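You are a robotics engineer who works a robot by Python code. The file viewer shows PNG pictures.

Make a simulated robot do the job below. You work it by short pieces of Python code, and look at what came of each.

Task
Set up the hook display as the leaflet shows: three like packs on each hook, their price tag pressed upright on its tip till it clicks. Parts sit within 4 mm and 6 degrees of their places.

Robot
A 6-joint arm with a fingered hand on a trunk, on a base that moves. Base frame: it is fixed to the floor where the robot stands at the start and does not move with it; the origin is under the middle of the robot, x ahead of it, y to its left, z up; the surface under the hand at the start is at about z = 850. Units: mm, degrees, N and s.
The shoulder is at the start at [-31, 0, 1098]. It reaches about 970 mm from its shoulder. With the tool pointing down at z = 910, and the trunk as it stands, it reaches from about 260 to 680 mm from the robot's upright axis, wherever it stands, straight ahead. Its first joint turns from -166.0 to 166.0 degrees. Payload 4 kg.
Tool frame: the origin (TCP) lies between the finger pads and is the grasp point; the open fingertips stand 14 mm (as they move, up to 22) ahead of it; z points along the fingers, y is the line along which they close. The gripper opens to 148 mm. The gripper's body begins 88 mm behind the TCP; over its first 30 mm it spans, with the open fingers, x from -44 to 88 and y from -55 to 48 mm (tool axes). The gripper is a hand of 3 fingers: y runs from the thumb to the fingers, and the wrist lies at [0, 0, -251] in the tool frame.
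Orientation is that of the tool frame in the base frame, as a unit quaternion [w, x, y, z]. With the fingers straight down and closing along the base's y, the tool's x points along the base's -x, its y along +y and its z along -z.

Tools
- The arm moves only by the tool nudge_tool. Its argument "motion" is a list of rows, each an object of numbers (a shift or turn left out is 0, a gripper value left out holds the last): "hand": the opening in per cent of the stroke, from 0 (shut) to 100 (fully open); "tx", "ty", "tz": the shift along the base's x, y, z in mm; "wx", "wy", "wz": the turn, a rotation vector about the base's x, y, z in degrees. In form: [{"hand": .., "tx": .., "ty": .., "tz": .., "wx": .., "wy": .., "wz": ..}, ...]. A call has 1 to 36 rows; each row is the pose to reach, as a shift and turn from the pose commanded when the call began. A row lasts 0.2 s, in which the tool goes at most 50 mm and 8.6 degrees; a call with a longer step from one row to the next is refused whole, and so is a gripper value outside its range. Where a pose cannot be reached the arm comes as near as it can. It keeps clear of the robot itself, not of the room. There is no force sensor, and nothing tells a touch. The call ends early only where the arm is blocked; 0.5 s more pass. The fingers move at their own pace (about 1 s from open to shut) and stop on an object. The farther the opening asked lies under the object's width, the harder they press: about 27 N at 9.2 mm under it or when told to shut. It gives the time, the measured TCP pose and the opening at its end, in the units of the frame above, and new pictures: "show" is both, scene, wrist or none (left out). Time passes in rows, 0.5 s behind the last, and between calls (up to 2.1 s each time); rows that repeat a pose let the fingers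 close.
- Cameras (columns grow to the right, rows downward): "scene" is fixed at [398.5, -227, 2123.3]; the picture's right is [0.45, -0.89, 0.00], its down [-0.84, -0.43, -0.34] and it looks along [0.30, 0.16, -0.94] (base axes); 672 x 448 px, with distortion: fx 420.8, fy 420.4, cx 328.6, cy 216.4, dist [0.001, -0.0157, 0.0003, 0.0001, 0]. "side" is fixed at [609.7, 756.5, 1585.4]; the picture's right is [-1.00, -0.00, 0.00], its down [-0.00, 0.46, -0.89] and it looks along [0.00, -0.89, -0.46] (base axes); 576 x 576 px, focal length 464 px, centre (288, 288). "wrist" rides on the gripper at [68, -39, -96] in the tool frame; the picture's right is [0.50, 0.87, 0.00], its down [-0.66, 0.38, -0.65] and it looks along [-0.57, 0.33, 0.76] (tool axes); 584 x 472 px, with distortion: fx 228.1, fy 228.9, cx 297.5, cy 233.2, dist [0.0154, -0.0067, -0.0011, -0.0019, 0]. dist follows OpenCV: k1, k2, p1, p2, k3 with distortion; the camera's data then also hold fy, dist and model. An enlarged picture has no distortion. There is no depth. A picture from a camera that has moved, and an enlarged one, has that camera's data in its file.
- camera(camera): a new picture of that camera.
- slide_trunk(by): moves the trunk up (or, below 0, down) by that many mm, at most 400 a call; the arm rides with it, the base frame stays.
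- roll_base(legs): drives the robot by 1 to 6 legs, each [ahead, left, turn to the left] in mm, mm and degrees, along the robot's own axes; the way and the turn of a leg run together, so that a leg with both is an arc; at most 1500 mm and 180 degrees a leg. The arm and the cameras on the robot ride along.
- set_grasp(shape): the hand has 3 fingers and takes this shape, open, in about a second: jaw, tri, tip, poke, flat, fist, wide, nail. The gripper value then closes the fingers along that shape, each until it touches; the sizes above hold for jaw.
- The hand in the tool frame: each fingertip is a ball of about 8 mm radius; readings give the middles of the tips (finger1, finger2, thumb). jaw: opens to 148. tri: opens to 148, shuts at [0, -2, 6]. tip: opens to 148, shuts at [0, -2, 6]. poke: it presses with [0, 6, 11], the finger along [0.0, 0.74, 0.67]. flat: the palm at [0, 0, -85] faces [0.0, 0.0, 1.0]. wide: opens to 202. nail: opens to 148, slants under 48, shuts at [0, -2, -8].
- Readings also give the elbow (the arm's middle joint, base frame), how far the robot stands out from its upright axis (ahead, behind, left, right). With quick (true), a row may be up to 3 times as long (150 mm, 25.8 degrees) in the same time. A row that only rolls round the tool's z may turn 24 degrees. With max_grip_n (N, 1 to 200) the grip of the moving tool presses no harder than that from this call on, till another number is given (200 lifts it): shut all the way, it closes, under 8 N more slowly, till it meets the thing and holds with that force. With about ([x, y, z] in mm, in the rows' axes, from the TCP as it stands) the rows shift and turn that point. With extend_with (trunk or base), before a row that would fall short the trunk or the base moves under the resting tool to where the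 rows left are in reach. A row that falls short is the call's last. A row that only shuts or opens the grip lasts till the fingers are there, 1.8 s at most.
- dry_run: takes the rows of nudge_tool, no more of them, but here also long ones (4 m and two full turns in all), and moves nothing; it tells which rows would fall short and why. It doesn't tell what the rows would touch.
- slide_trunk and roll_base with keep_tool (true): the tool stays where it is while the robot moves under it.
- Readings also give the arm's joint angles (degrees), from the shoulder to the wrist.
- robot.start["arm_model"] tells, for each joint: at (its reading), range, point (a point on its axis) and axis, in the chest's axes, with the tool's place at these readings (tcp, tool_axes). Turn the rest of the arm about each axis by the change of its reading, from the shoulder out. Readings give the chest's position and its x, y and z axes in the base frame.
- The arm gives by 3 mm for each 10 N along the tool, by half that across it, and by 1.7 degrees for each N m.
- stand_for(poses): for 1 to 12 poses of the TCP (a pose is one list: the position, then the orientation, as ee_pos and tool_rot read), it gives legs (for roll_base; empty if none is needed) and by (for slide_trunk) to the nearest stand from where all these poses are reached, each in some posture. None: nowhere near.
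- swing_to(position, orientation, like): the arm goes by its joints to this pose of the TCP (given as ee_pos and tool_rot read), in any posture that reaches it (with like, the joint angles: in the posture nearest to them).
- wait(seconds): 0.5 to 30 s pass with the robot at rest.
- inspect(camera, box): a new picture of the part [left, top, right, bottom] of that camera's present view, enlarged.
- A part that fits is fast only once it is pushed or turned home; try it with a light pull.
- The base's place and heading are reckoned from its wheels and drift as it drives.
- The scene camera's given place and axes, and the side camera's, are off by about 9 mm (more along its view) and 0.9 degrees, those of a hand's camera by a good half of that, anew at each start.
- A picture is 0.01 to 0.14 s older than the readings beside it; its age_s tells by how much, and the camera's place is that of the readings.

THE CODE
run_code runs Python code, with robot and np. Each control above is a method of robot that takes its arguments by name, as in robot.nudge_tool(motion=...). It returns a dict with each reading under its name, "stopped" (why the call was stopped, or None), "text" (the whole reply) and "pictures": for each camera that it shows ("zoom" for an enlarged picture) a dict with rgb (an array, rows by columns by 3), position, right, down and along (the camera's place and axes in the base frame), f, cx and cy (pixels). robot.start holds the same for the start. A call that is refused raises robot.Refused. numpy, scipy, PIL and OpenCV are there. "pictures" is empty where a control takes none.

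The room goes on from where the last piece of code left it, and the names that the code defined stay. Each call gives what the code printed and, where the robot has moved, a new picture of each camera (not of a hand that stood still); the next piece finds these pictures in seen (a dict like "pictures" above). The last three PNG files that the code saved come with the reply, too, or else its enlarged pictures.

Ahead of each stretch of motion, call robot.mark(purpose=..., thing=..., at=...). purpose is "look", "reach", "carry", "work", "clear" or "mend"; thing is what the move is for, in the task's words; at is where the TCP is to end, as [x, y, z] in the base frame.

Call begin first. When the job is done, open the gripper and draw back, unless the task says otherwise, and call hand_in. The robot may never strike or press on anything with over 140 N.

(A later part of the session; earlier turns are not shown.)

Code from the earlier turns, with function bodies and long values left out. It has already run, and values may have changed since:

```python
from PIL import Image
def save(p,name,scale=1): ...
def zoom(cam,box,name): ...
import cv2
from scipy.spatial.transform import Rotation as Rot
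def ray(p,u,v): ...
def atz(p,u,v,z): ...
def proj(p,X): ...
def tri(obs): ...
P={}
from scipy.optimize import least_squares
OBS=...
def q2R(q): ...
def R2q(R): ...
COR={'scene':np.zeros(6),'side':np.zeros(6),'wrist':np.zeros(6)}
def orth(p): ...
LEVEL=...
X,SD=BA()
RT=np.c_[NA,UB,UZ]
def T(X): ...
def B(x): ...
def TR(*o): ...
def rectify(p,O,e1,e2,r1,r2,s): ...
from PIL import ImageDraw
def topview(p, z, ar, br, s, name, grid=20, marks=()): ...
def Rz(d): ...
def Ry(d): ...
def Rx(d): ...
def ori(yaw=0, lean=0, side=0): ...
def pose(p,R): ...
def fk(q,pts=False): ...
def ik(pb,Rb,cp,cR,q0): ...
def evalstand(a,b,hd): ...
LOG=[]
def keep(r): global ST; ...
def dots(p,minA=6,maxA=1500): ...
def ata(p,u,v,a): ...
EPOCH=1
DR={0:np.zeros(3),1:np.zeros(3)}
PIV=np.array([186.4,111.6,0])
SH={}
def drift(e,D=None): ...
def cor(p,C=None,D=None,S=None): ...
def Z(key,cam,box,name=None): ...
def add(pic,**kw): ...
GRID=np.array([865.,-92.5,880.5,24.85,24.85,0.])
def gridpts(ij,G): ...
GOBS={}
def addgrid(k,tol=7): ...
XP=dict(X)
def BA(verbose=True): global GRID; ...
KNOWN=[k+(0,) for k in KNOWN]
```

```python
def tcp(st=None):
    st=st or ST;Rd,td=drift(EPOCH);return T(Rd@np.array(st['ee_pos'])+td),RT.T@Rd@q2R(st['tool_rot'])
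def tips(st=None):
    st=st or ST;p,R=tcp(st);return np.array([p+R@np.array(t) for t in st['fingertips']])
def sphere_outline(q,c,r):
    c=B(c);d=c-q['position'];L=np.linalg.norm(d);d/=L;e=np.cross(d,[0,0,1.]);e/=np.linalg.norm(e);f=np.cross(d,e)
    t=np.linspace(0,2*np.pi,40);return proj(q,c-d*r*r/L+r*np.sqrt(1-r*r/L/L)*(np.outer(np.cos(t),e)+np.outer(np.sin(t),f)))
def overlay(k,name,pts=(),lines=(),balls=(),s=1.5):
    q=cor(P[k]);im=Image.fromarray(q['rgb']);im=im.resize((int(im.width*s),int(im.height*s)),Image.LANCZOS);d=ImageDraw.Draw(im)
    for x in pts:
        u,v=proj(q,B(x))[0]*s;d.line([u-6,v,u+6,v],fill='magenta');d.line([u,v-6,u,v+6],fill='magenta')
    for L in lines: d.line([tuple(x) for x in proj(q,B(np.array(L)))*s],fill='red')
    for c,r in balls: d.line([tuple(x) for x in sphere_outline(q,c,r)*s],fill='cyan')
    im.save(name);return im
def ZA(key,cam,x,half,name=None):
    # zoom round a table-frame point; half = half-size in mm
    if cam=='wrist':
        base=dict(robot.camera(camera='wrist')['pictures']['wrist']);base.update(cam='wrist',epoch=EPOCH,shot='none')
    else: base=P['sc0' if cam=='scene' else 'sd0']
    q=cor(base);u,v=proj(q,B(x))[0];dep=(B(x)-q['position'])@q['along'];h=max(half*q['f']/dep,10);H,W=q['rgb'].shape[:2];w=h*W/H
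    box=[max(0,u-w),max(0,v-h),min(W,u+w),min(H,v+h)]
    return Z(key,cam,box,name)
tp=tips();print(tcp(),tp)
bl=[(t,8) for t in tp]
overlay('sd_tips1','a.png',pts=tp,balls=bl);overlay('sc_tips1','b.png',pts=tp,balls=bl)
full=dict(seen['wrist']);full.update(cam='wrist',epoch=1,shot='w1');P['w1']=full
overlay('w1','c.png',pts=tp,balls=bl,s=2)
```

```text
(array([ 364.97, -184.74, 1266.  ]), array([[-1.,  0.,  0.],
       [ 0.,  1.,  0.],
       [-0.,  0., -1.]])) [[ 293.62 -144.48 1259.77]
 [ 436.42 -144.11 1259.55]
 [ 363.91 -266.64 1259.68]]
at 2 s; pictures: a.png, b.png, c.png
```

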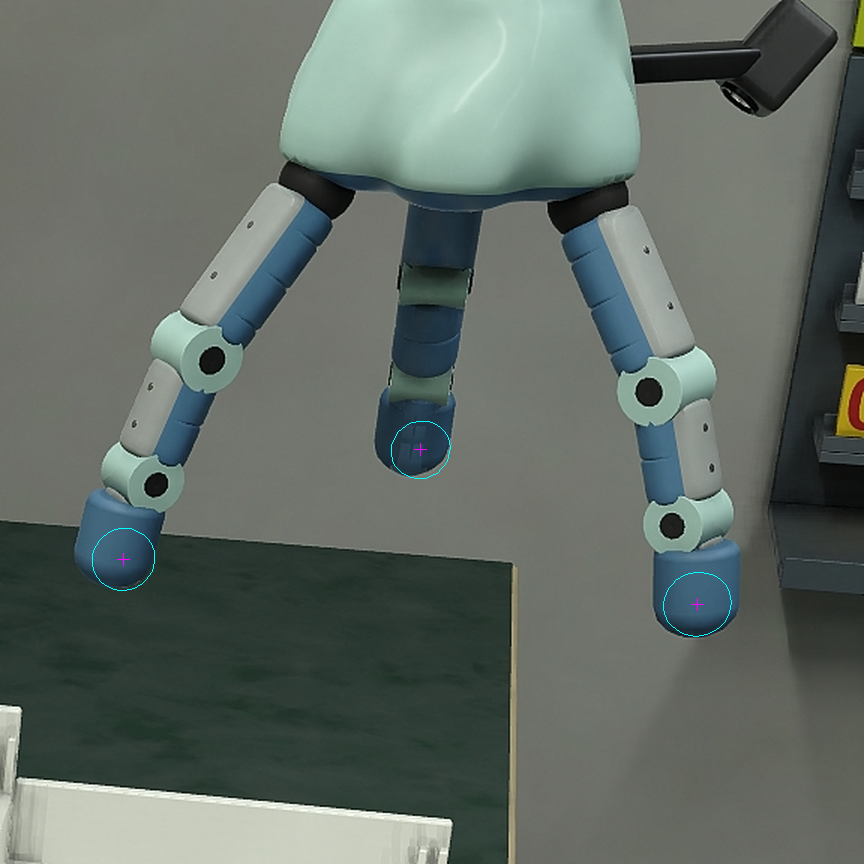

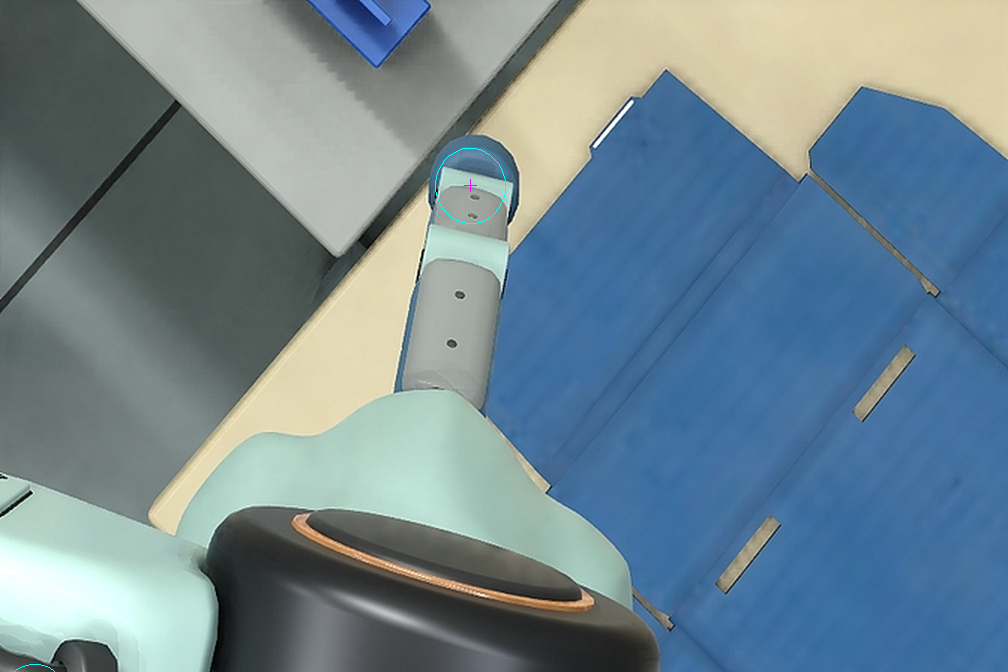

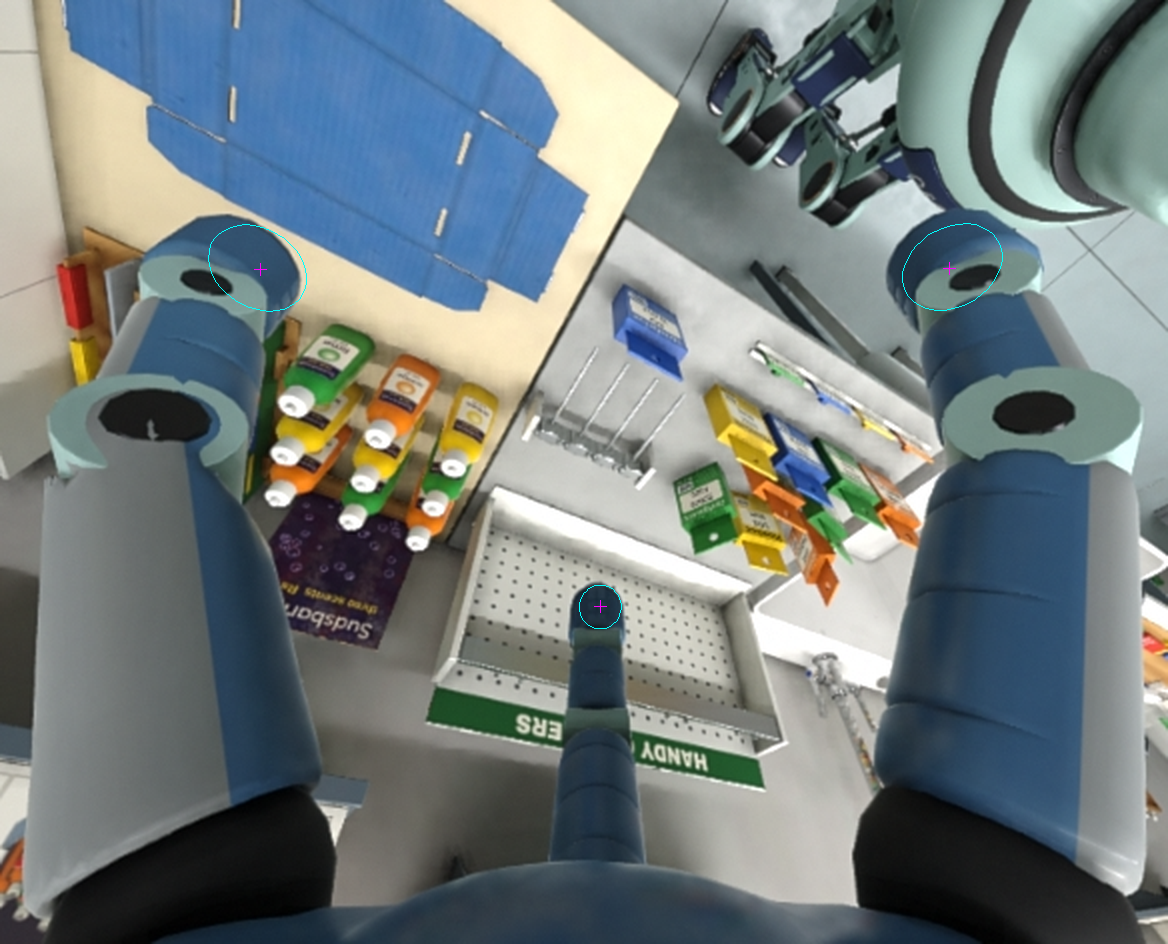

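```python
from scipy.spatial.transform import Slerp
CMD=list(tcp());HAND=100.
def plan(wps,v=45,w=8,acc=14,blend=25,start=None):
    # wps: list of (p,R or None,hand or None[,speed]) in table frame; returns list of (p,R,hand)
    p0,R0=start or CMD;Ps=[np.array(p0,float)];Rs=[R0];Hs=[HAND];Vs=[]
    for x in wps:
        Ps.append(np.array(x[0],float));Rs.append(Rs[-1] if len(x)<2 or x[1] is None else x[1]);Hs.append(Hs[-1] if len(x)<3 or x[2] is None else x[2]);Vs.append(x[3] if len(x)>3 else v)
    L=[max(np.linalg.norm(Ps[i+1]-Ps[i]),np.degrees(Rot.from_matrix(Rs[i+1]@Rs[i].T).magnitude())*Vs[i]/w,.01) for i in range(len(Vs))]
    S=np.r_[0,np.cumsum(L)];Ps=np.array(Ps);sl=Slerp(S,Rot.from_matrix(Rs))
    def pos(s):
        p=np.array([np.interp(s,S,Ps[:,k]) for k in range(3)])
        for i in range(1,len(S)-1):
            h=min(blend,L[i-1]*.45,L[i]*.45)
            if abs(s-S[i])<h:
                dd=(Ps[i+1]-Ps[i])/L[i]-(Ps[i]-Ps[i-1])/L[i-1];p=p+dd*(h-abs(s-S[i]))**2/(4*h)
        return p
    g=np.linspace(0,S[-1],1500);ds=g[1];vm=np.array(Vs,float)[np.clip(np.searchsorted(S,g)-1,0,len(Vs)-1)]
    vm[0]=min(vm[0],acc*.3);vm[-1]=min(vm[-1],acc*.2)
    for i in range(1,len(g)): vm[i]=min(vm[i],np.sqrt(vm[i-1]**2+2*acc*ds))
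    for i in range(len(g)-2,-1,-1): vm[i]=min(vm[i],np.sqrt(vm[i+1]**2+2*acc*ds))
    t=np.r_[0,np.cumsum(ds/((vm[1:]+vm[:-1])/2))];n=max(1,int(np.ceil(t[-1]-1e-6)))
    ss=np.interp(np.arange(1,n+1)*t[-1]/n,t,g);ss[-1]=S[-1]
    return [(pos(s),sl(min(s,S[-1])).as_matrix(),float(np.interp(s,S,Hs))) for s in ss]
def torows(pl):
    Rd,_=drift(EPOCH);M=Rd.T@RT;rows=[]
    for p,R,h in pl:
        t=M@(p-CMD[0]);wv=M@np.degrees(Rot.from_matrix(R@CMD[1].T).as_rotvec())
        rows.append(dict(hand=round(h,2),tx=round(t[0],2),ty=round(t[1],2),tz=round(t[2],2),wx=round(wv[0],3),wy=round(wv[1],3),wz=round(wv[2],3)))
    return [{k:float(x) for k,x in r.items()} for r in rows]
def run(pl,**kw):
    global HAND
    for i in range(0,len(pl),36):
        c=pl[i:i+36];r=keep(robot.nudge_tool(motion=torows(c),**kw))
        CMD[0],CMD[1]=c[-1][0].copy(),c[-1][1].copy();HAND=c[-1][2]
        p,R=tcp()
        print('t',r['clock'],'rows',len(c),'tcp',p,'err',p-CMD[0],np.degrees(Rot.from_matrix(R@CMD[1].T).as_rotvec()),'gap',r['finger_gap'],'tips',r['fingertips'],'q',np.round(r['joint angles']))
        if r['stopped']:
            print('STOPPED',r['text']);CMD[0],CMD[1]=p,R;raise RuntimeError('stopped')
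    return r
def go(*wps,v=45,w=8,acc=14,blend=25,**kw): return run(plan(wps,v,w,acc,blend),**kw)
def grip(h,n=1,**kw): return run([(CMD[0].copy(),CMD[1].copy(),float(h))]*n,**kw)
def mark(purpose,thing,p): robot.mark(purpose=purpose,thing=thing,at=[round(float(x),1) for x in B(p)])
def dry(pl): print(robot.dry_run(motion=torows(pl[:36]))['text'])
RH=ori(-120,3)
pl=plan([([526,5,1040],RH,22),([526,12.3,940],RH,18)]);print(len(pl));dry(pl)
mark('reach','hook',[526,12.3,895])
r=run(pl)
tp=tips();bl=[(t,8) for t in tp]
ZA('sd2','side',CMD[0]+[0,0,10],80);overlay('sd2','a.png',pts=tp,balls=bl)
Z('w2','wrist',[150,120,450,360]);overlay('w2','b.png',pts=list(tp)+[T(XP['tip%d'%i]) for i in range(1,5)]+[T(XP['root%d'%i]) for i in range(1,5)],balls=bl)
```

```text
20
every row is in reach
fingertips at the last pose, as now bent (base frame): [[590.0, -106.0, 938.0], [489.0, -206.0, 934.0], [454.0, -69.0, 930.0]]
t 6.8 rows 20 tcp [525.25  14.09 939.1 ] err [-0.75  1.79 -0.9 ] [0.27 0.02 0.29] gap 27.5 tips [[17.8, 9.8, 5.0], [-17.0, 11.1, 6.0], [-0.3, -22.7, 5.7]] q [ 21.  13.   0. 119.   7.  37.   3.]
at 7 s; pictures: scene, wrist, side, a.png, b.png
```

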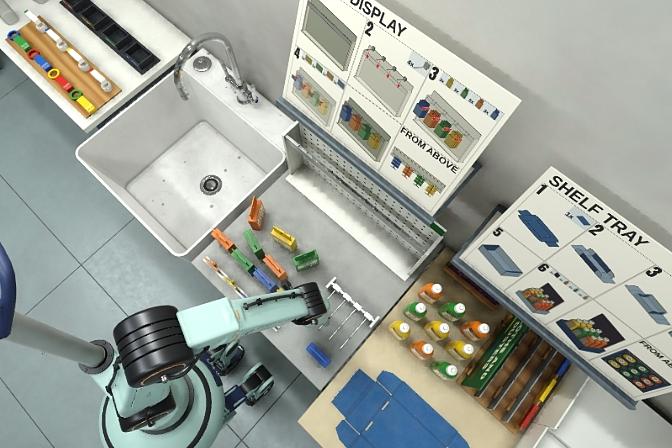

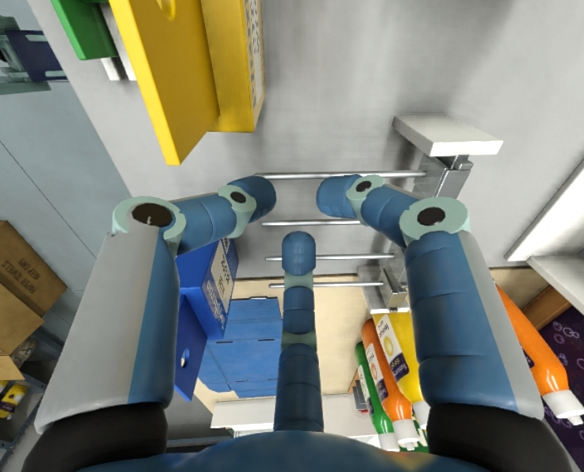

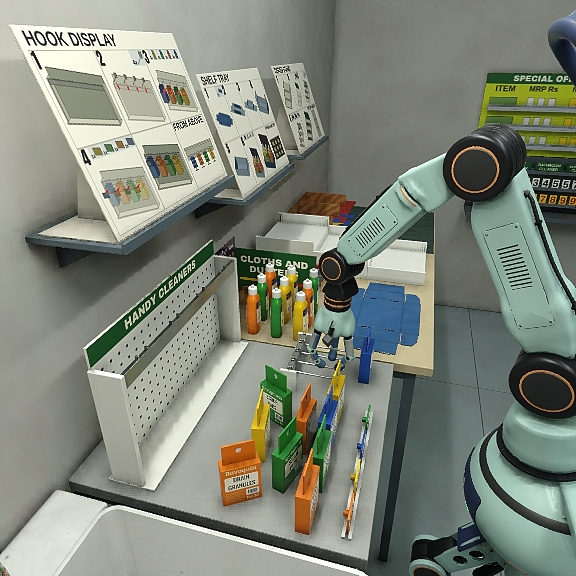

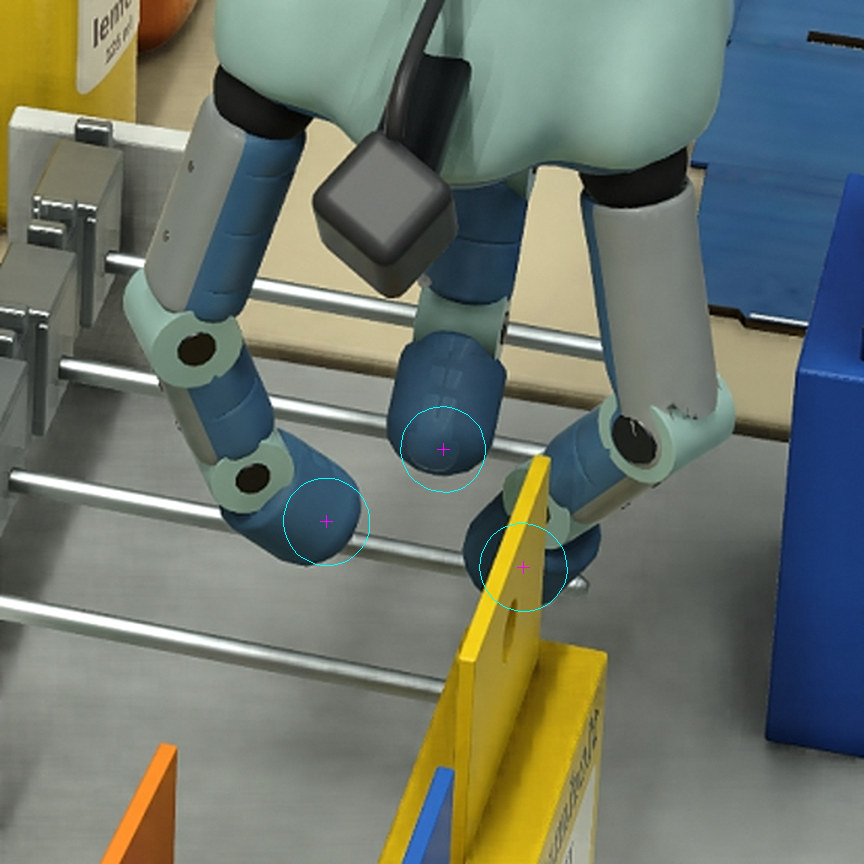

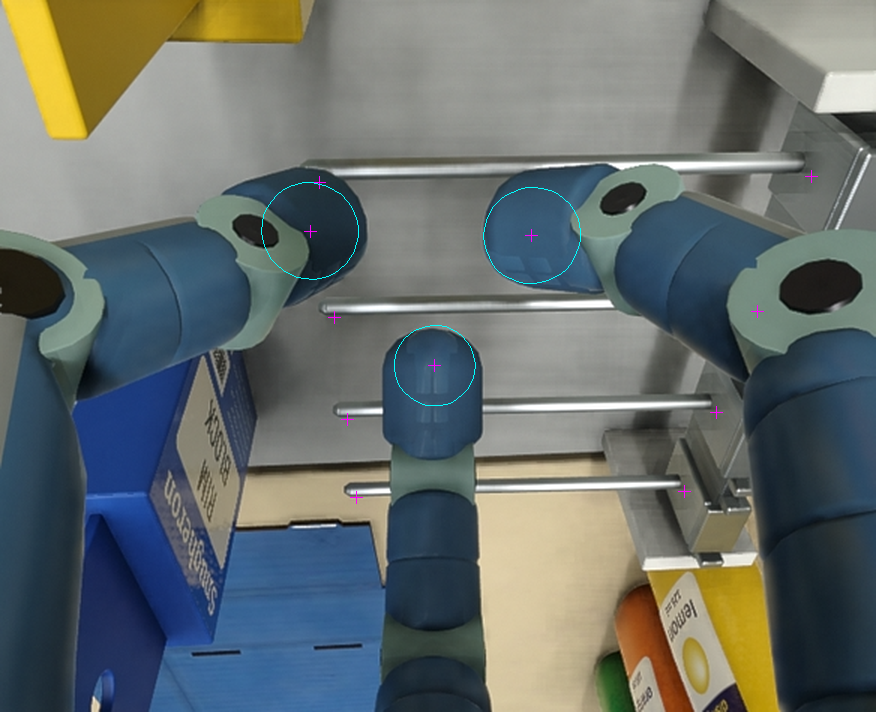

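```python
Z('w2_stock','wrist',[0,330,90,440],'a.png');Z('w2_stock2','wrist',[0,210,200,472],'b.png')
full=dict(seen['wrist']);full.update(cam='wrist',epoch=1,shot=P['w2']['shot']);P['w2f']=full
for u,v in [(12,395),(30,270),(15,320),(30,440)]:
    o,d=ray(cor(full),u,v);print(T(o),T(d),T(atz(cor(full),u,v,0)))
Z('w2_hd','wrist',[340,100,520,330],'c.png')
```

```text
[ 520.98   84.99 1030.41] [-0.7  -0.68 -0.21] [-2957.61 -3278.3      0.  ]
[ 520.98   84.99 1030.41] [-0.73 -0.5  -0.46] [-1105.31 -1030.36     0.  ]
[ 520.98   84.99 1030.41] [-0.74 -0.58 -0.35] [-1625.38 -1592.3      0.  ]
[ 520.98   84.99 1030.41] [-0.65 -0.75 -0.13] [-4636.03 -5871.46     0.  ]
at 7 s; pictures: a.png, b.png, c.png
```

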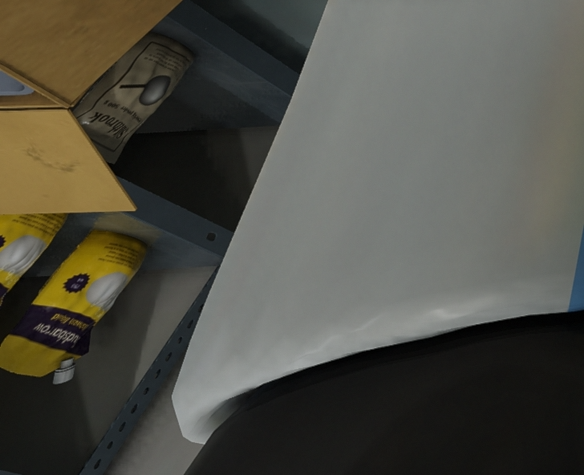

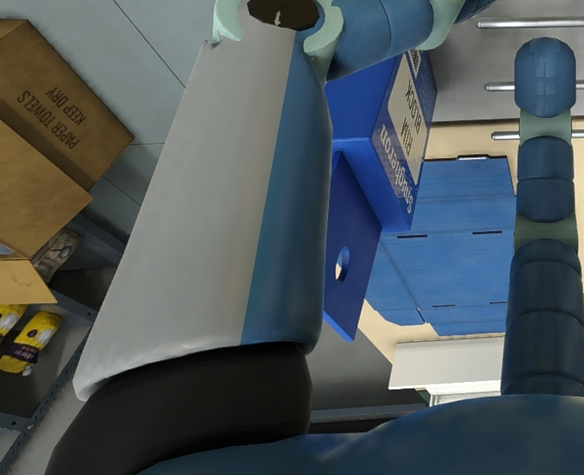

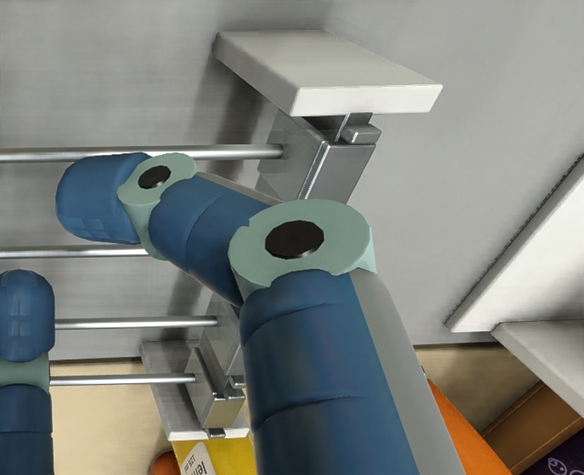

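```python
def adds(pic,s,**kw): add(pic,**{k:(u/s-.5+.5/s,v/s-.5+.5/s) for k,(u,v) in kw.items()})
adds('w2',1.5,tip2=(326,309),tip3=(340,409),tip4=(349,489),root1=(804,162),root3=(711,402),root4=(681,483))
add('w2_hd',root1=(282,151),root3=(217,321),root4=(196,378),postL_ft=(300,88),postR_bt=(247,436))
def known(pic,off,s,which=(0,1,2)):
    tp=tips()
    for i in which:
        u,v=proj(cor(P[pic]),B(tp[i]))[0]+off
        KNOWN.append((pic,u,v,np.array(ST['ee_pos'])+q2R(ST['tool_rot'])@np.array(ST['fingertips'][i]),s,EPOCH))
known('w2',np.array([1,0]),3);known('sd2',np.array([-6,-6]),3)
BA()
add('w2f',yTabR=(175,164));Z('sc_y','scene',[265,275,310,325],'c.png')
tp=tips();bl=[(t,8) for t in tp]
overlay('sd2','a.png',pts=tp,balls=bl)
overlay('w2','b.png',pts=list(tp)+[T(XP['tip%d'%i]) for i in range(1,5)]+[T(XP['root%d'%i]) for i in range(1,5)],balls=bl)
OBS.pop('yTabR')
print('knuckles',TR(('sd2',196/1.5,348/1.5),('w2',820/1.5,286/1.5)),TR(('sd2',634/1.5,440/1.5),('w2f',152,214)),tcp())
print('yellow',T(atz(cor(P['w2f']),175,164,983)),T(atz(cor(P['w2f']),254,131,943)),T(atz(cor(P['sc_tags']),336,230,943)),T(atz(cor(P['sc_tags']),358,209,943)))
```

```text
rms 0.37610226933761026
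scene [ 3.36 -2.55 -2.82  0.36  0.   -0.06] [1.73 1.71 1.52 0.06 0.07 0.05]
side [ 4.62 -0.99 -3.36 -0.17  0.06 -0.05] [1.27 0.97 1.99 0.04 0.04 0.04]
wrist [-0.51  0.89  7.12 -0.22  0.14 -0.2 ] [0.72 0.7  0.78 0.1  0.12 0.12]
drift {0: array([0., 0., 0.]), 1: array([ 0.99, -1.  , -0.15])} {0: array([0., 0., 0.]), 1: array([1.19, 1.43, 0.14])} grid [864.15 -90.9  875.15  24.97  24.81  -0.  ] [1.06 1.29 0.83 0.03 0.04 0.04]
w0 [-0.03  0.1  -0.03  0.02  0.04 -0.03]
w1 [ 0.31 -0.18  0.11 -0.08 -0.11  0.05]
w2 [-0.29  0.1  -0.03  0.02  0.04 -0.03]
tip1 [501.35  13.59 889.62] [0.4 0.6 0.6]
tip2 [501.2  -26.47 889.63] [0.9 0.8 1.1 1.3 0.7 1. ]
tip3 [501.53 -66.4  889.56] [0.2 0.6 0.7 0.5 0.4 1. ]
tip4 [ 501.27 -106.11  889.59] [1.1 0.9 0.4 0.5 0.9]
root1 [615.06  13.61 892.66] [0.4 0.4 0.8 0.4 0.2]
root2 [615.21 -25.97 892.55] [0.7 0.6 0.4 0.8]
root3 [615.25 -65.98 892.49] [0.4 0.9 0.7 0.4 0.2 0.8]
root4 [ 615.14 -105.7   892.65] [0.6 0.3 0.5 1.2 1.1 1.8]
p1 [ 812.27  328.68 1114.82] [1.5 0.4 1. ]
p2 [ 812.2   298.4  1114.89] [1.  0.7 1.1]
p3 [ 812.21  208.64 1114.7 ] [0.6 0.7 1.7 0.5]
p4 [ 812.36  178.37 1114.73] [0.8 1.  0.4 1.4 0.8]
p5 [ 812.34   88.64 1114.79] [1.3 0.1]
p6 [ 812.3    58.36 1114.77] [1.  0.2]
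p7 [ 812.25  -31.3  1114.83] [1.8 0.7 1.2]
p8 [ 812.3   -61.57 1114.78] [1.7 0.5 0.5]
bFL [782.91 386.79 858.23] [1.4 0.7 2.4]
bFR [ 783.76 -120.1   858.31] [0.6 1.8]
blueHole [450.3  -73.83 967.86] [0.6 1.2 0.8]
blueTabL [450.99 -44.   982.98] [0.8 0.5 0.7 0.8]
blueTabR [ 451.2  -103.81  983.09] [1.1 1.3 2.1 0.3]
postL_ft [602.11  39.62 910.27] [1.1 0.8 1.9 1.6 2.4]
postR_bt [ 642.8  -131.94  910.22] [0.7 0.9 0.8 0.9 1.4]
or_hole [623.95 350.05 967.83] [0.4 0.4 0.7 0.3]
gr_hole [621.75 136.29 967.87] [0.8 2.3 0.5 0.9 0.7]
knuckles (array([563.24,  43.89, 980.51]), array([0.64, 0.64])) (array([483.72,  45.72, 977.48]), array([0.35, 0.35])) (array([526.15,  12.93, 939.1 ]), array([[ 0.5 ,  0.87,  0.05],
       [ 0.87, -0.5 ,  0.  ],
       [ 0.03,  0.04, -1.  ]]))
yellow [497.8   62.78 983.  ] [510.27  57.54 943.  ] [480.73  61.34 943.  ] [504.63  59.84 943.  ]
at 7 s; pictures: c.png, a.png, b.png
```

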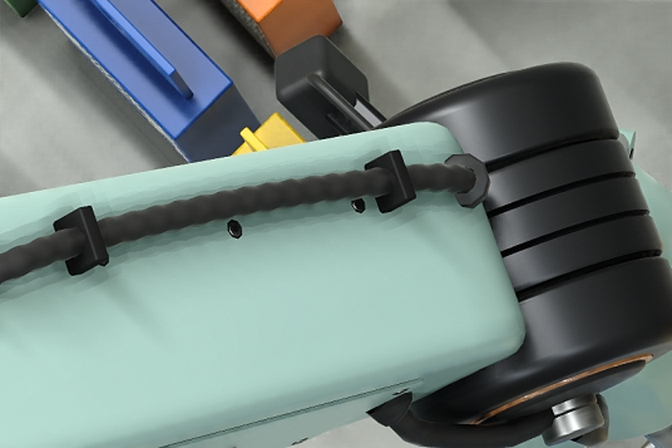

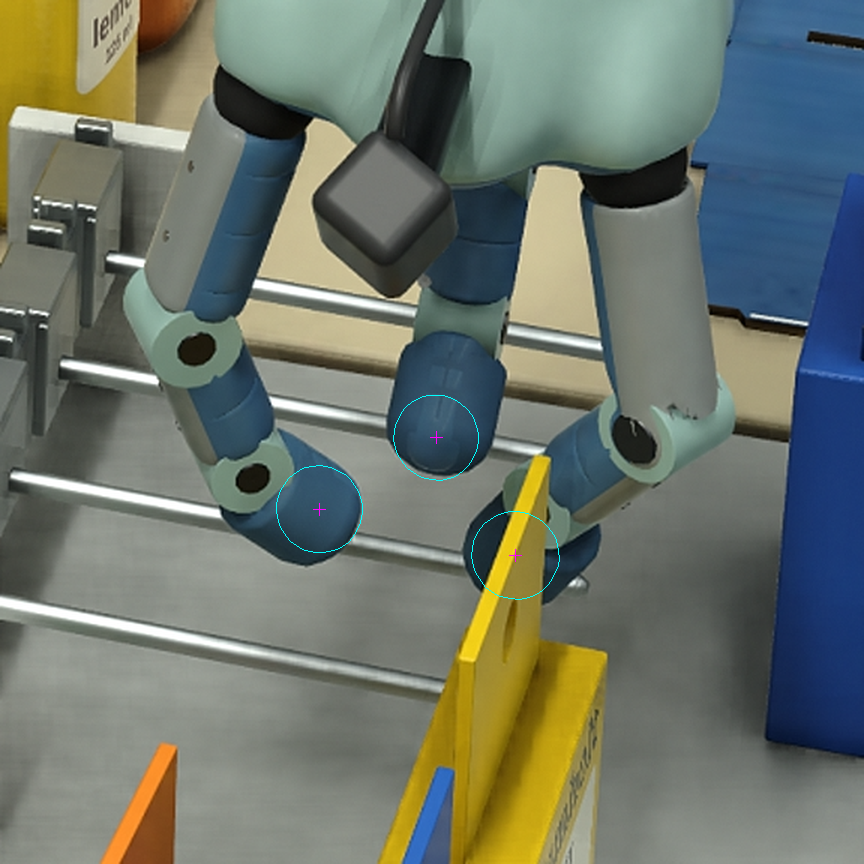

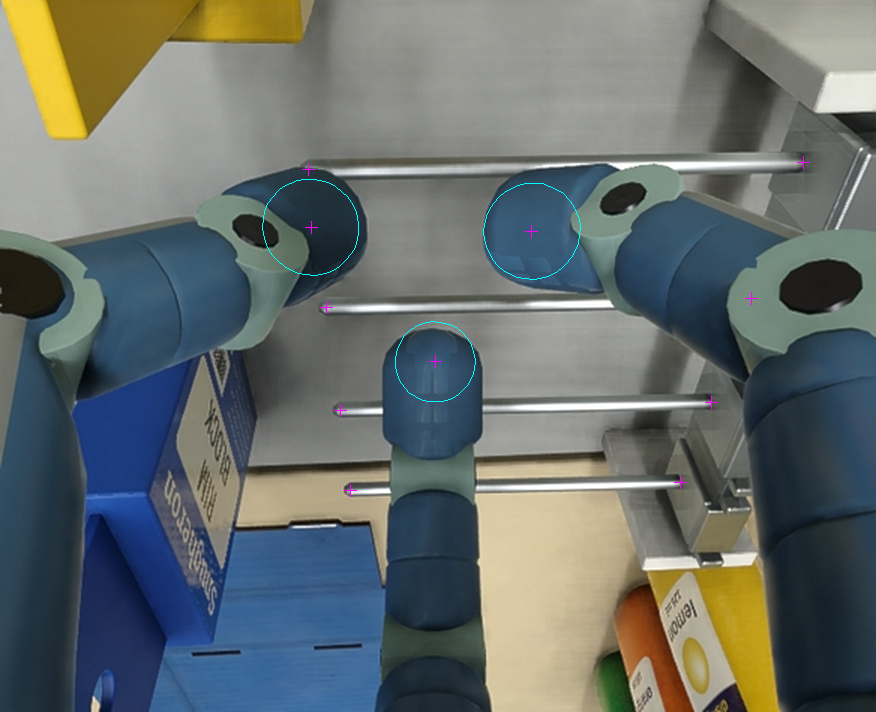

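```python
CMD[:]=tcp()
mark('reach','hook',[530,16.6,895])
go(([530,16.6,925],RH,17),([530,16.6,895],RH,17),v=20)
grip(0,max_grip_n=20)
tp=tips();bl=[(t,8) for t in tp]
ZA('sd3','side',CMD[0]+[30,0,10],80);overlay('sd3','a.png',pts=tp,balls=bl)
Z('w3','wrist',[220,130,540,330]);overlay('w3','b.png',pts=list(tp)+[T(XP['tip%d'%i]) for i in range(1,5)]+[T(XP['root%d'%i]) for i in range(1,5)],balls=bl)
```

```text
t 7.8 rows 4 tcp [531.43  14.48 896.7 ] err [ 1.43 -2.12  1.7 ] [-0.08 -0.26 -0.45] gap 26.6 tips [[17.4, 9.8, 6.0], [-18.5, 10.7, 6.5], [-0.3, -20.3, 6.7]] q [ 20.  18.   0. 120.   8.  30.   4.]
t 9.1 rows 1 tcp [531.37  14.68 897.  ] err [ 1.37 -1.92  2.  ] [-0.24 -0.24 -0.46] gap 5.8 tips [[8.3, 4.2, 7.6], [-11.8, 5.5, 5.6], [0.6, -11.0, 6.7]] q [ 20.  18.   0. 120.   8.  30.   4.]
at 9 s; pictures: scene, wrist, side, a.png, b.png
```

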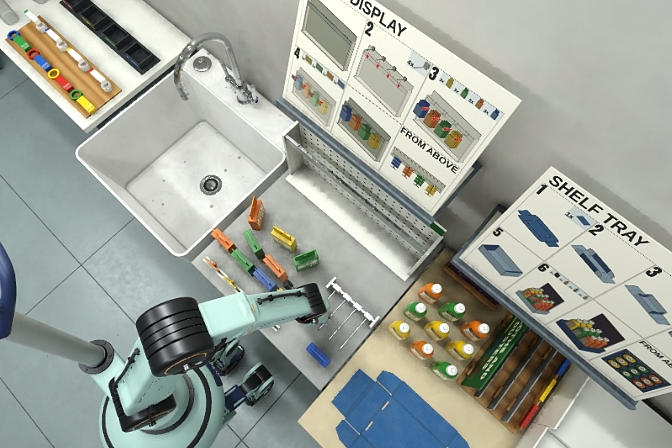

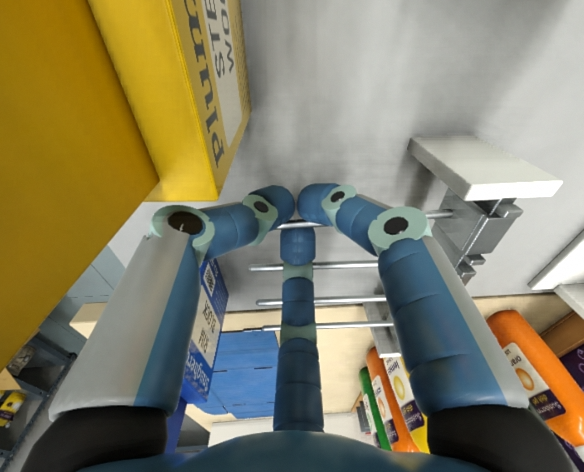

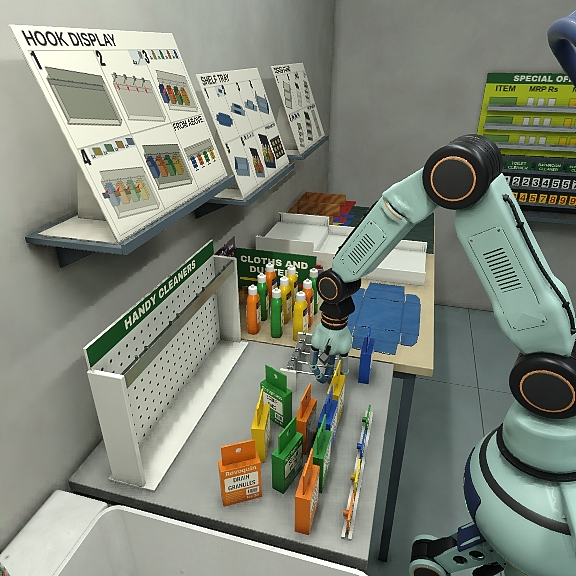

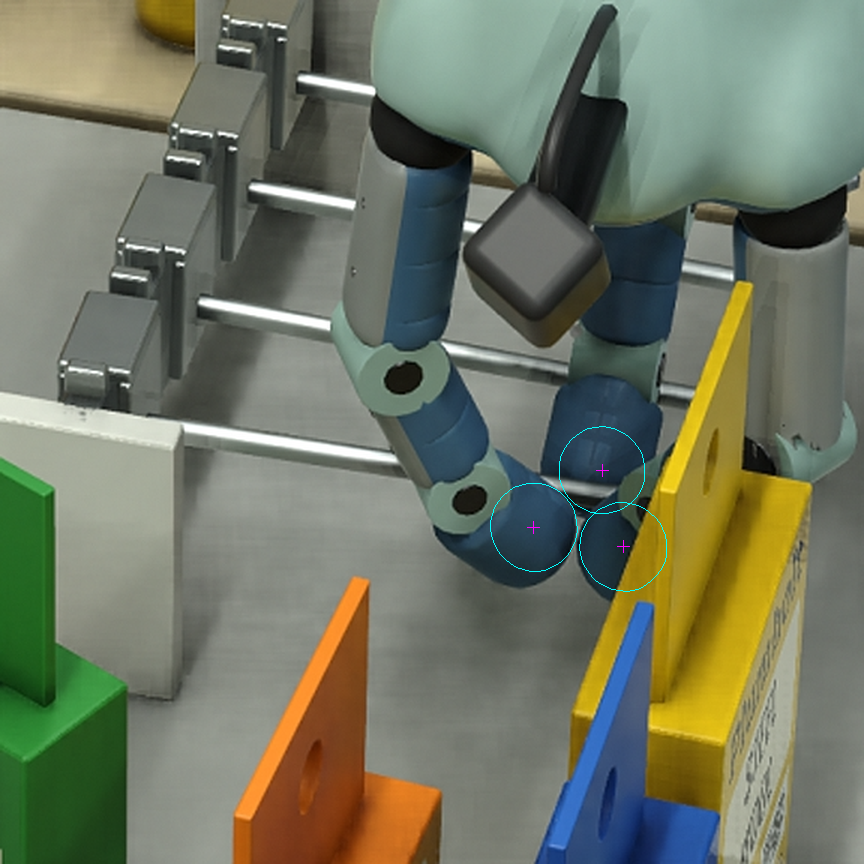

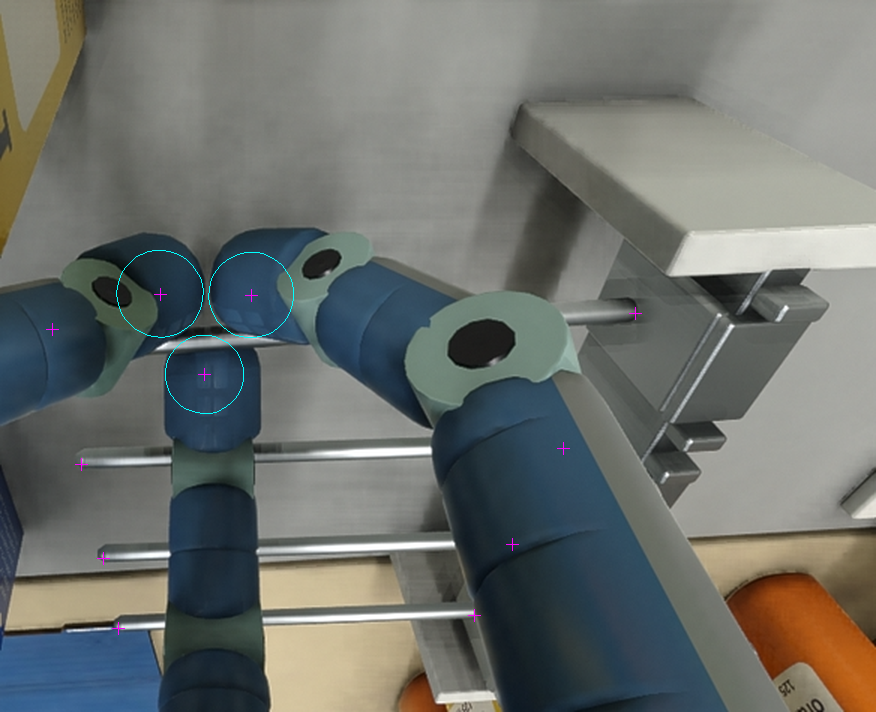

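```python
mark('carry','hook',[720,316,1095])
go(([530,16.6,925],RH,0,12),([536,16.6,1000],RH,0,30))
tp=tips();bl=[(t,8) for t in tp]
ZA('sd4','side',CMD[0]+[35,0,5],75,'a.png')
Z('w4','wrist',[220,130,540,330],'b.png');ZA('sc4','scene',CMD[0]+[60,0,5],50,'c.png')
```

```text
t 10.9 rows 7 tcp [ 539.03   16.26 1000.9 ] err [ 3.03 -0.34  0.9 ] [-0.24 -0.24 -0.46] gap 2.6 tips [[5.1, 2.0, 4.9], [-4.8, 4.2, 3.6], [-0.1, -6.1, 4.1]] q [ 20.   8.   0. 115.   6.  46.   7.]
at 11 s; pictures: scene, wrist, side, a.png, b.png, c.png
```

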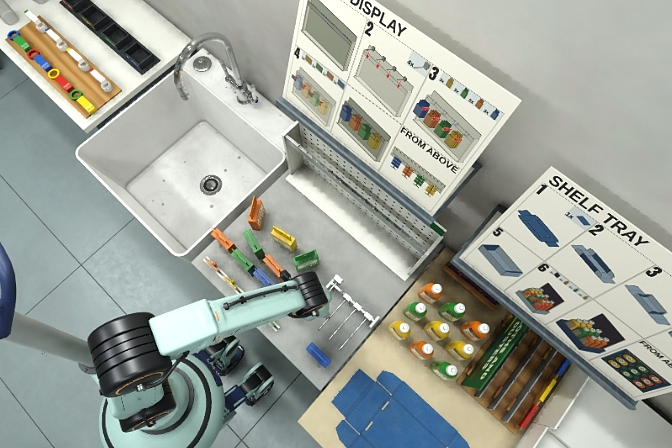

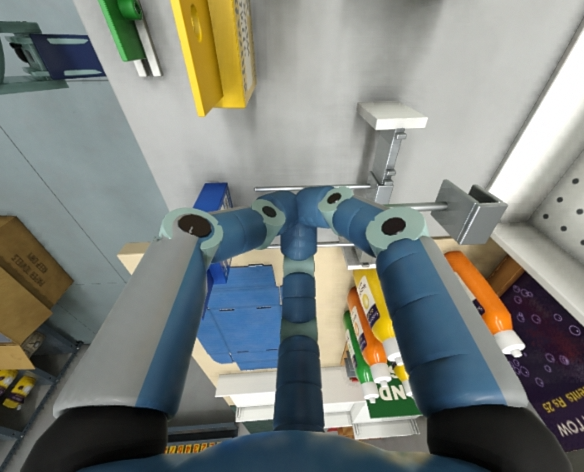

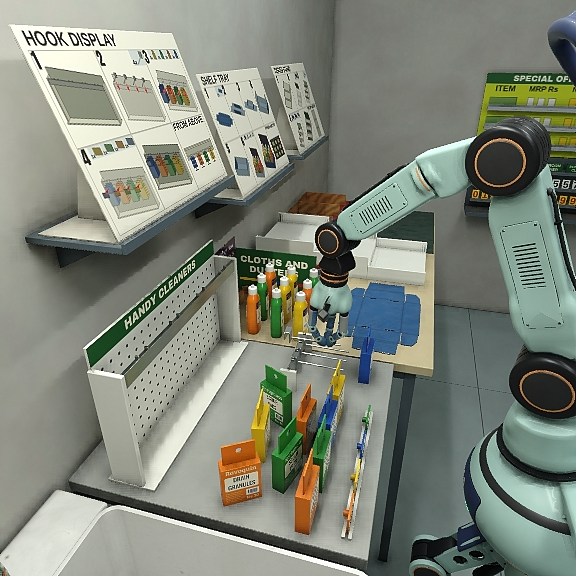

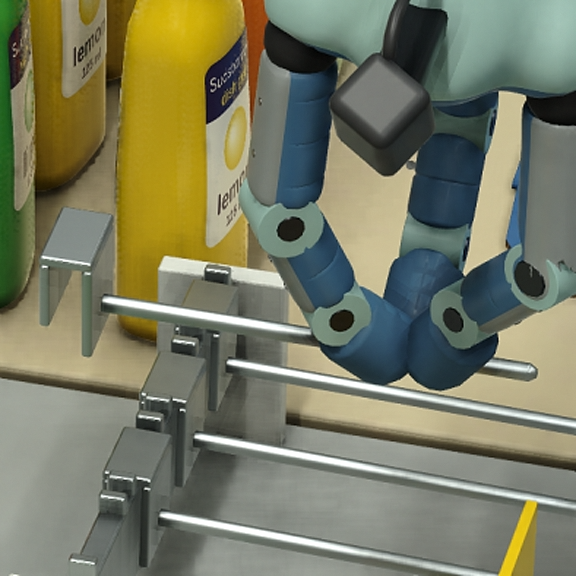

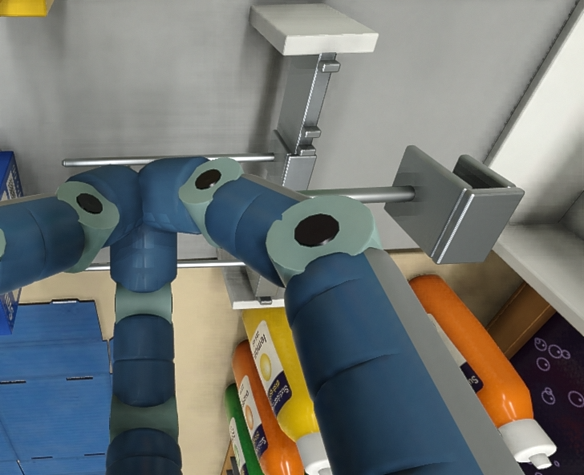

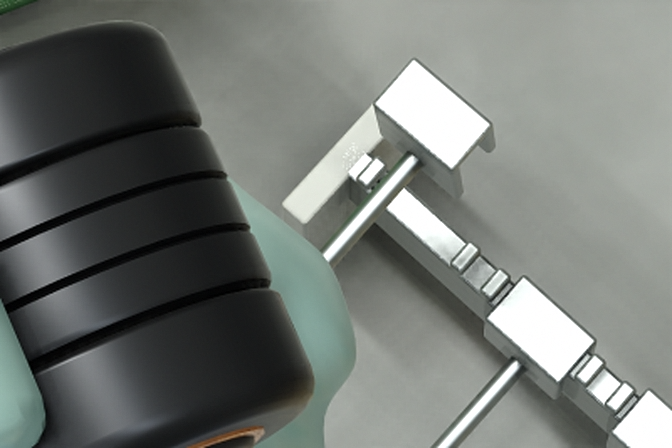

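```python
pts=dict(root=[('sd4',104,302),('w4',413,193),('sc4',411,157)],FL=[('sd4',91,263),('w4',471,188),('sc4',374,104)],BL=[('sd4',41,257),('w4',524,190),('sc4',414,58)],BR=[('sd4',63,207),('w4',484,262),('sc4',493,122)],FR=[('sd4',114,213),('w4',438,263),('sc4',452,169)],FLb=[('sd4',90,356),('w4',411,146)])
H={}
for k,o in pts.items():
    x,e=TR(*o);H[k]=x;print(k,x,e)
def atb(p,u,v,b):
    o,d=ray(cor(p),u+.5,v+.5);o=T(o);d=T(d);return o+d*(b-o[1])/d[1]
print('rod far',TR(('sc4',328,255),('sd4',190,317)), 'tip', [atb(P['sd4'],534,372,b) for b in (10,13,16)])
print('back plate bottom',atb(P['sd4'],42,324,H['BL'][1]),atb(P['sd4'],47,324,H['BL'][1]),'front inner',atb(P['sd4'],83,355,H['BL'][1]),atb(P['sd4'],82,272,H['BL'][1]))
print(tcp(),tips())
```

```text
root [620.35  15.35 990.69] [0.61 0.85 0.45]
FL [ 620.61   27.56 1008.9 ] [1.57 1.71 0.43]
BL [ 634.3    27.51 1009.15] [0.9  1.26 0.77]
BR [ 634.98    4.46 1011.02] [0.54 1.23 0.93]
FR [ 621.      4.46 1011.19] [0.73 1.06 0.64]
FLb [622.14  24.09 978.68] [0.4 0.4]
rod far (array([594.36,  15.28, 990.1 ]), array([3.01, 3.01])) tip [array([506.34,  10.  , 986.1 ]), array([505.91,  13.  , 988.14]), array([505.48,  16.  , 990.19])]
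back plate bottom [634.57  27.51 989.15] [633.2   27.51 989.4 ] front inner [623.33  27.51 981.4 ] [ 623.6    27.51 1007.32]
(array([ 539.03,   16.26, 1000.9 ]), array([[ 0.51,  0.86,  0.06],
       [ 0.86, -0.51, -0.  ],
       [ 0.02,  0.05, -1.  ]])) [[543.61  19.62 996.24]
 [540.42   9.97 997.4 ]
 [533.96  19.24 996.49]]
at 11 s; pictures: none, as the robot has not moved
```

```python
r=keep(robot.wait(seconds=1.0));print(r['fingertips'],r['finger_gap'],tcp()[0])
Z('w5','wrist',[220,130,540,330],'b.png');ZA('sd5','side',CMD[0]+[3,0,-3],28,'a.png');Z('w5b','wrist',[250,165,350,265],'c.png')
```

```text
[[5.1, 2.0, 4.9], [-4.8, 4.2, 3.6], [-0.1, -6.1, 4.1]] 2.6 [ 539.13   16.28 1000.5 ]
at 12 s; pictures: scene, wrist, side, b.png, a.png, c.png
```

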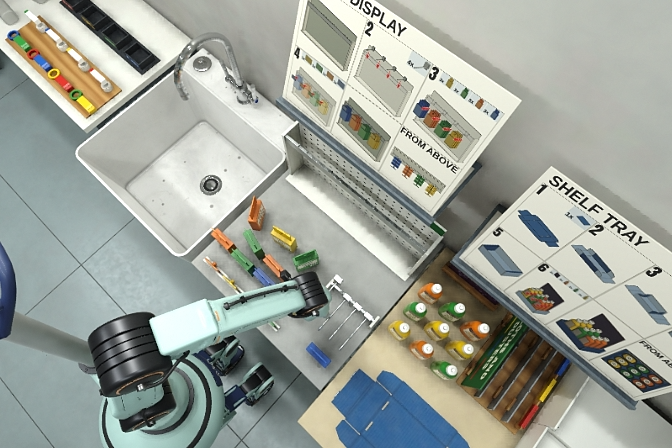

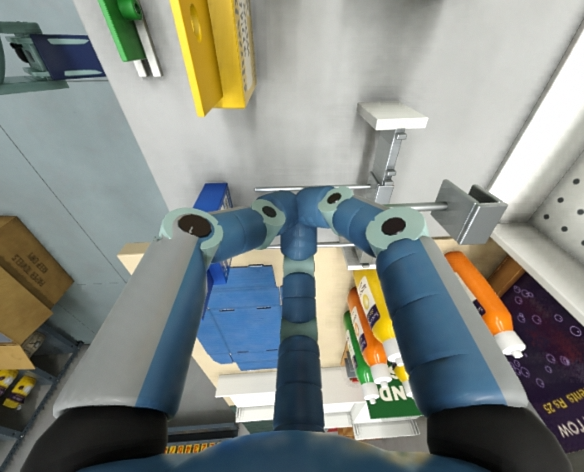

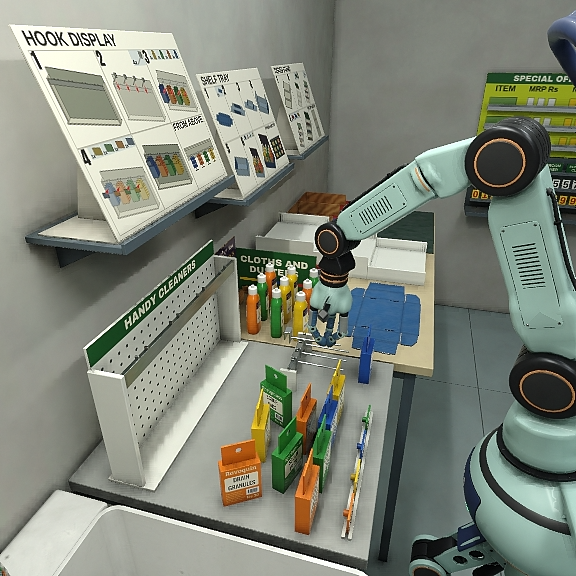

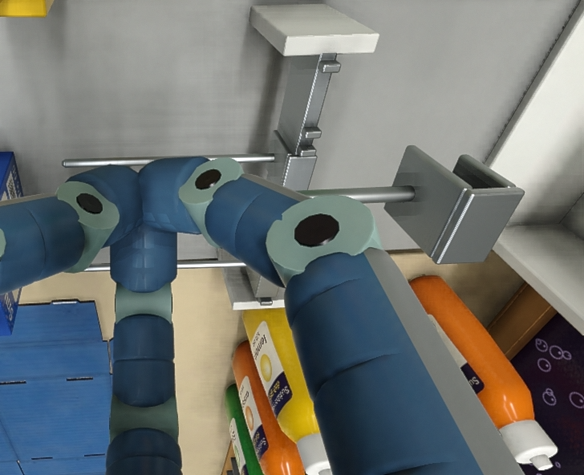

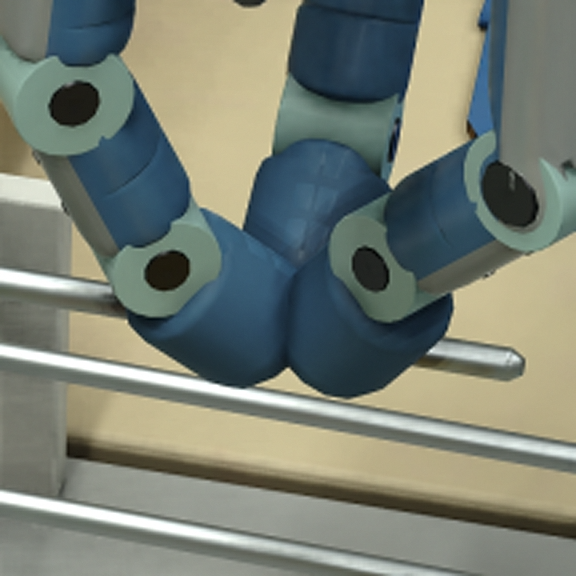

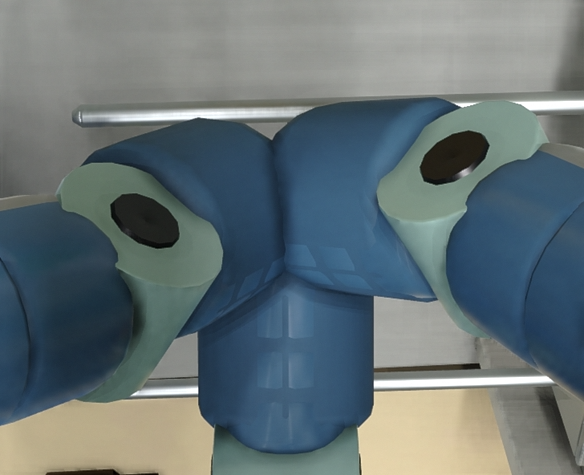

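```python
HM=dict(root=(0,0,0),FL=(.3,11.6,19.4),BL=(14.3,11.6,19.4),BR=(14.3,-11.6,19.4),FR=(.3,-11.6,19.4),FLb=(.3,11.7,-11.7),tip=(-115,0,0))
def fitpose(model,obs,p0,R0,lines=(),prior=(10,10),sig=1.2):
    # obs: {name:[(pic,u,v)]}; lines: (pic,u,v,P1,P2) pixel lies on the projected model line
    Q={}
    def g(a):
        if a not in Q: Q[a]=cor(P[a])
        return Q[a]
    def f(x):
        R=Rot.from_rotvec(np.radians(x[3:])).as_matrix()@R0;p=p0+x[:3];r=[x[:3]/prior[0],x[3:]/prior[1]]
        for k,o in obs.items():
            for a,u,v in o: r.append((proj(g(a),B(p+R@np.array(model[k],float)))[0]-[u+.5,v+.5])/sig)
        for a,u,v,A1,A2 in lines:
            e=proj(g(a),B(np.array([p+R@np.array(A1,float),p+R@np.array(A2,float)])));d=e[1]-e[0];d/=np.linalg.norm(d);w=np.array([u+.5,v+.5])-e[0]
            r.append([(d[0]*w[1]-d[1]*w[0])/sig])
        return np.concatenate(r)
    s=least_squares(f,np.zeros(6),loss='soft_l1');R=Rot.from_rotvec(np.radians(s.x[3:])).as_matrix()@R0
    print('fit',p0+s.x[:3],'rot',np.degrees(Rot.from_matrix(R).as_rotvec()),'rms',np.sqrt(np.mean(s.fun[6:]**2))*sig,'sd',np.sqrt(np.diag(np.linalg.inv(s.jac.T@s.jac))))
    return p0+s.x[:3],R
ROD=((0,0,0),(-115,0,0))
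pts['tip']=[('sd4',535,372)]
hp,hR=fitpose(HM,pts,H['root'],np.eye(3),lines=[('sc4',328,256)+ROD,('w4',312,197)+ROD,('sd4',300,334)+ROD])
def inhand(p,R,st=None):
    tp_,tR=tcp(st);return tR.T@(p-tp_),tR.T@R
def tool_for(G,p,R=np.eye(3)):
    tR=R@G[1].T;return np.array(p,float)-tR@G[0],tR
G=inhand(hp,hR);print(G[0])
SLOT=[(T(XP['p%d'%i])[1]+T(XP['p%d'%(i+1)])[1])/2 for i in (1,3,5,7)];print(SLOT)
pt,Rt=tool_for(G,[803.5,SLOT[0],1135]);print(pt,Rt)
CMD[:]=tcp()
go(([570,60,1075],None,0),([pt[0]-25,pt[1]-10,pt[2]+5],Rt,0),(pt,Rt,0,15),v=35,acc=8,blend=50)
ZA('sd6','side',[795,SLOT[0],1125],40,'a.png')
Z('w6','wrist',[390,120,570,290],'b.png');ZA('sc6','scene',[800,SLOT[0],1125],35,'c.png')
```

```text
fit [620.94  14.92 990.84] rot [-3.74 -1.23  0.68] rms 3.391817697712909 sd [0.15 0.21 0.21 0.74 0.32 0.42]
[39.84 70.74 14.07]
[np.float64(313.54074065593494), np.float64(193.50545308742232), np.float64(73.49667806544898), np.float64(-46.43823684866067)]
[ 721.93  315.18 1146.52] [[ 0.52  0.86  0.03]
 [ 0.85 -0.52  0.06]
 [ 0.07 -0.   -1.  ]]
t 15.6 rows 16 tcp [ 719.22  314.81 1146.  ] err [-2.71 -0.37 -0.52] [-0.29 -0.05  0.05] gap 2.6 tips [[5.1, 2.0, 4.9], [-4.8, 4.2, 3.6], [-0.1, -6.1, 4.1]] q [-15.  30.   0.  53.   0.  86.  46.]
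at 16 s; pictures: scene, wrist, side, a.png, b.png, c.png
```

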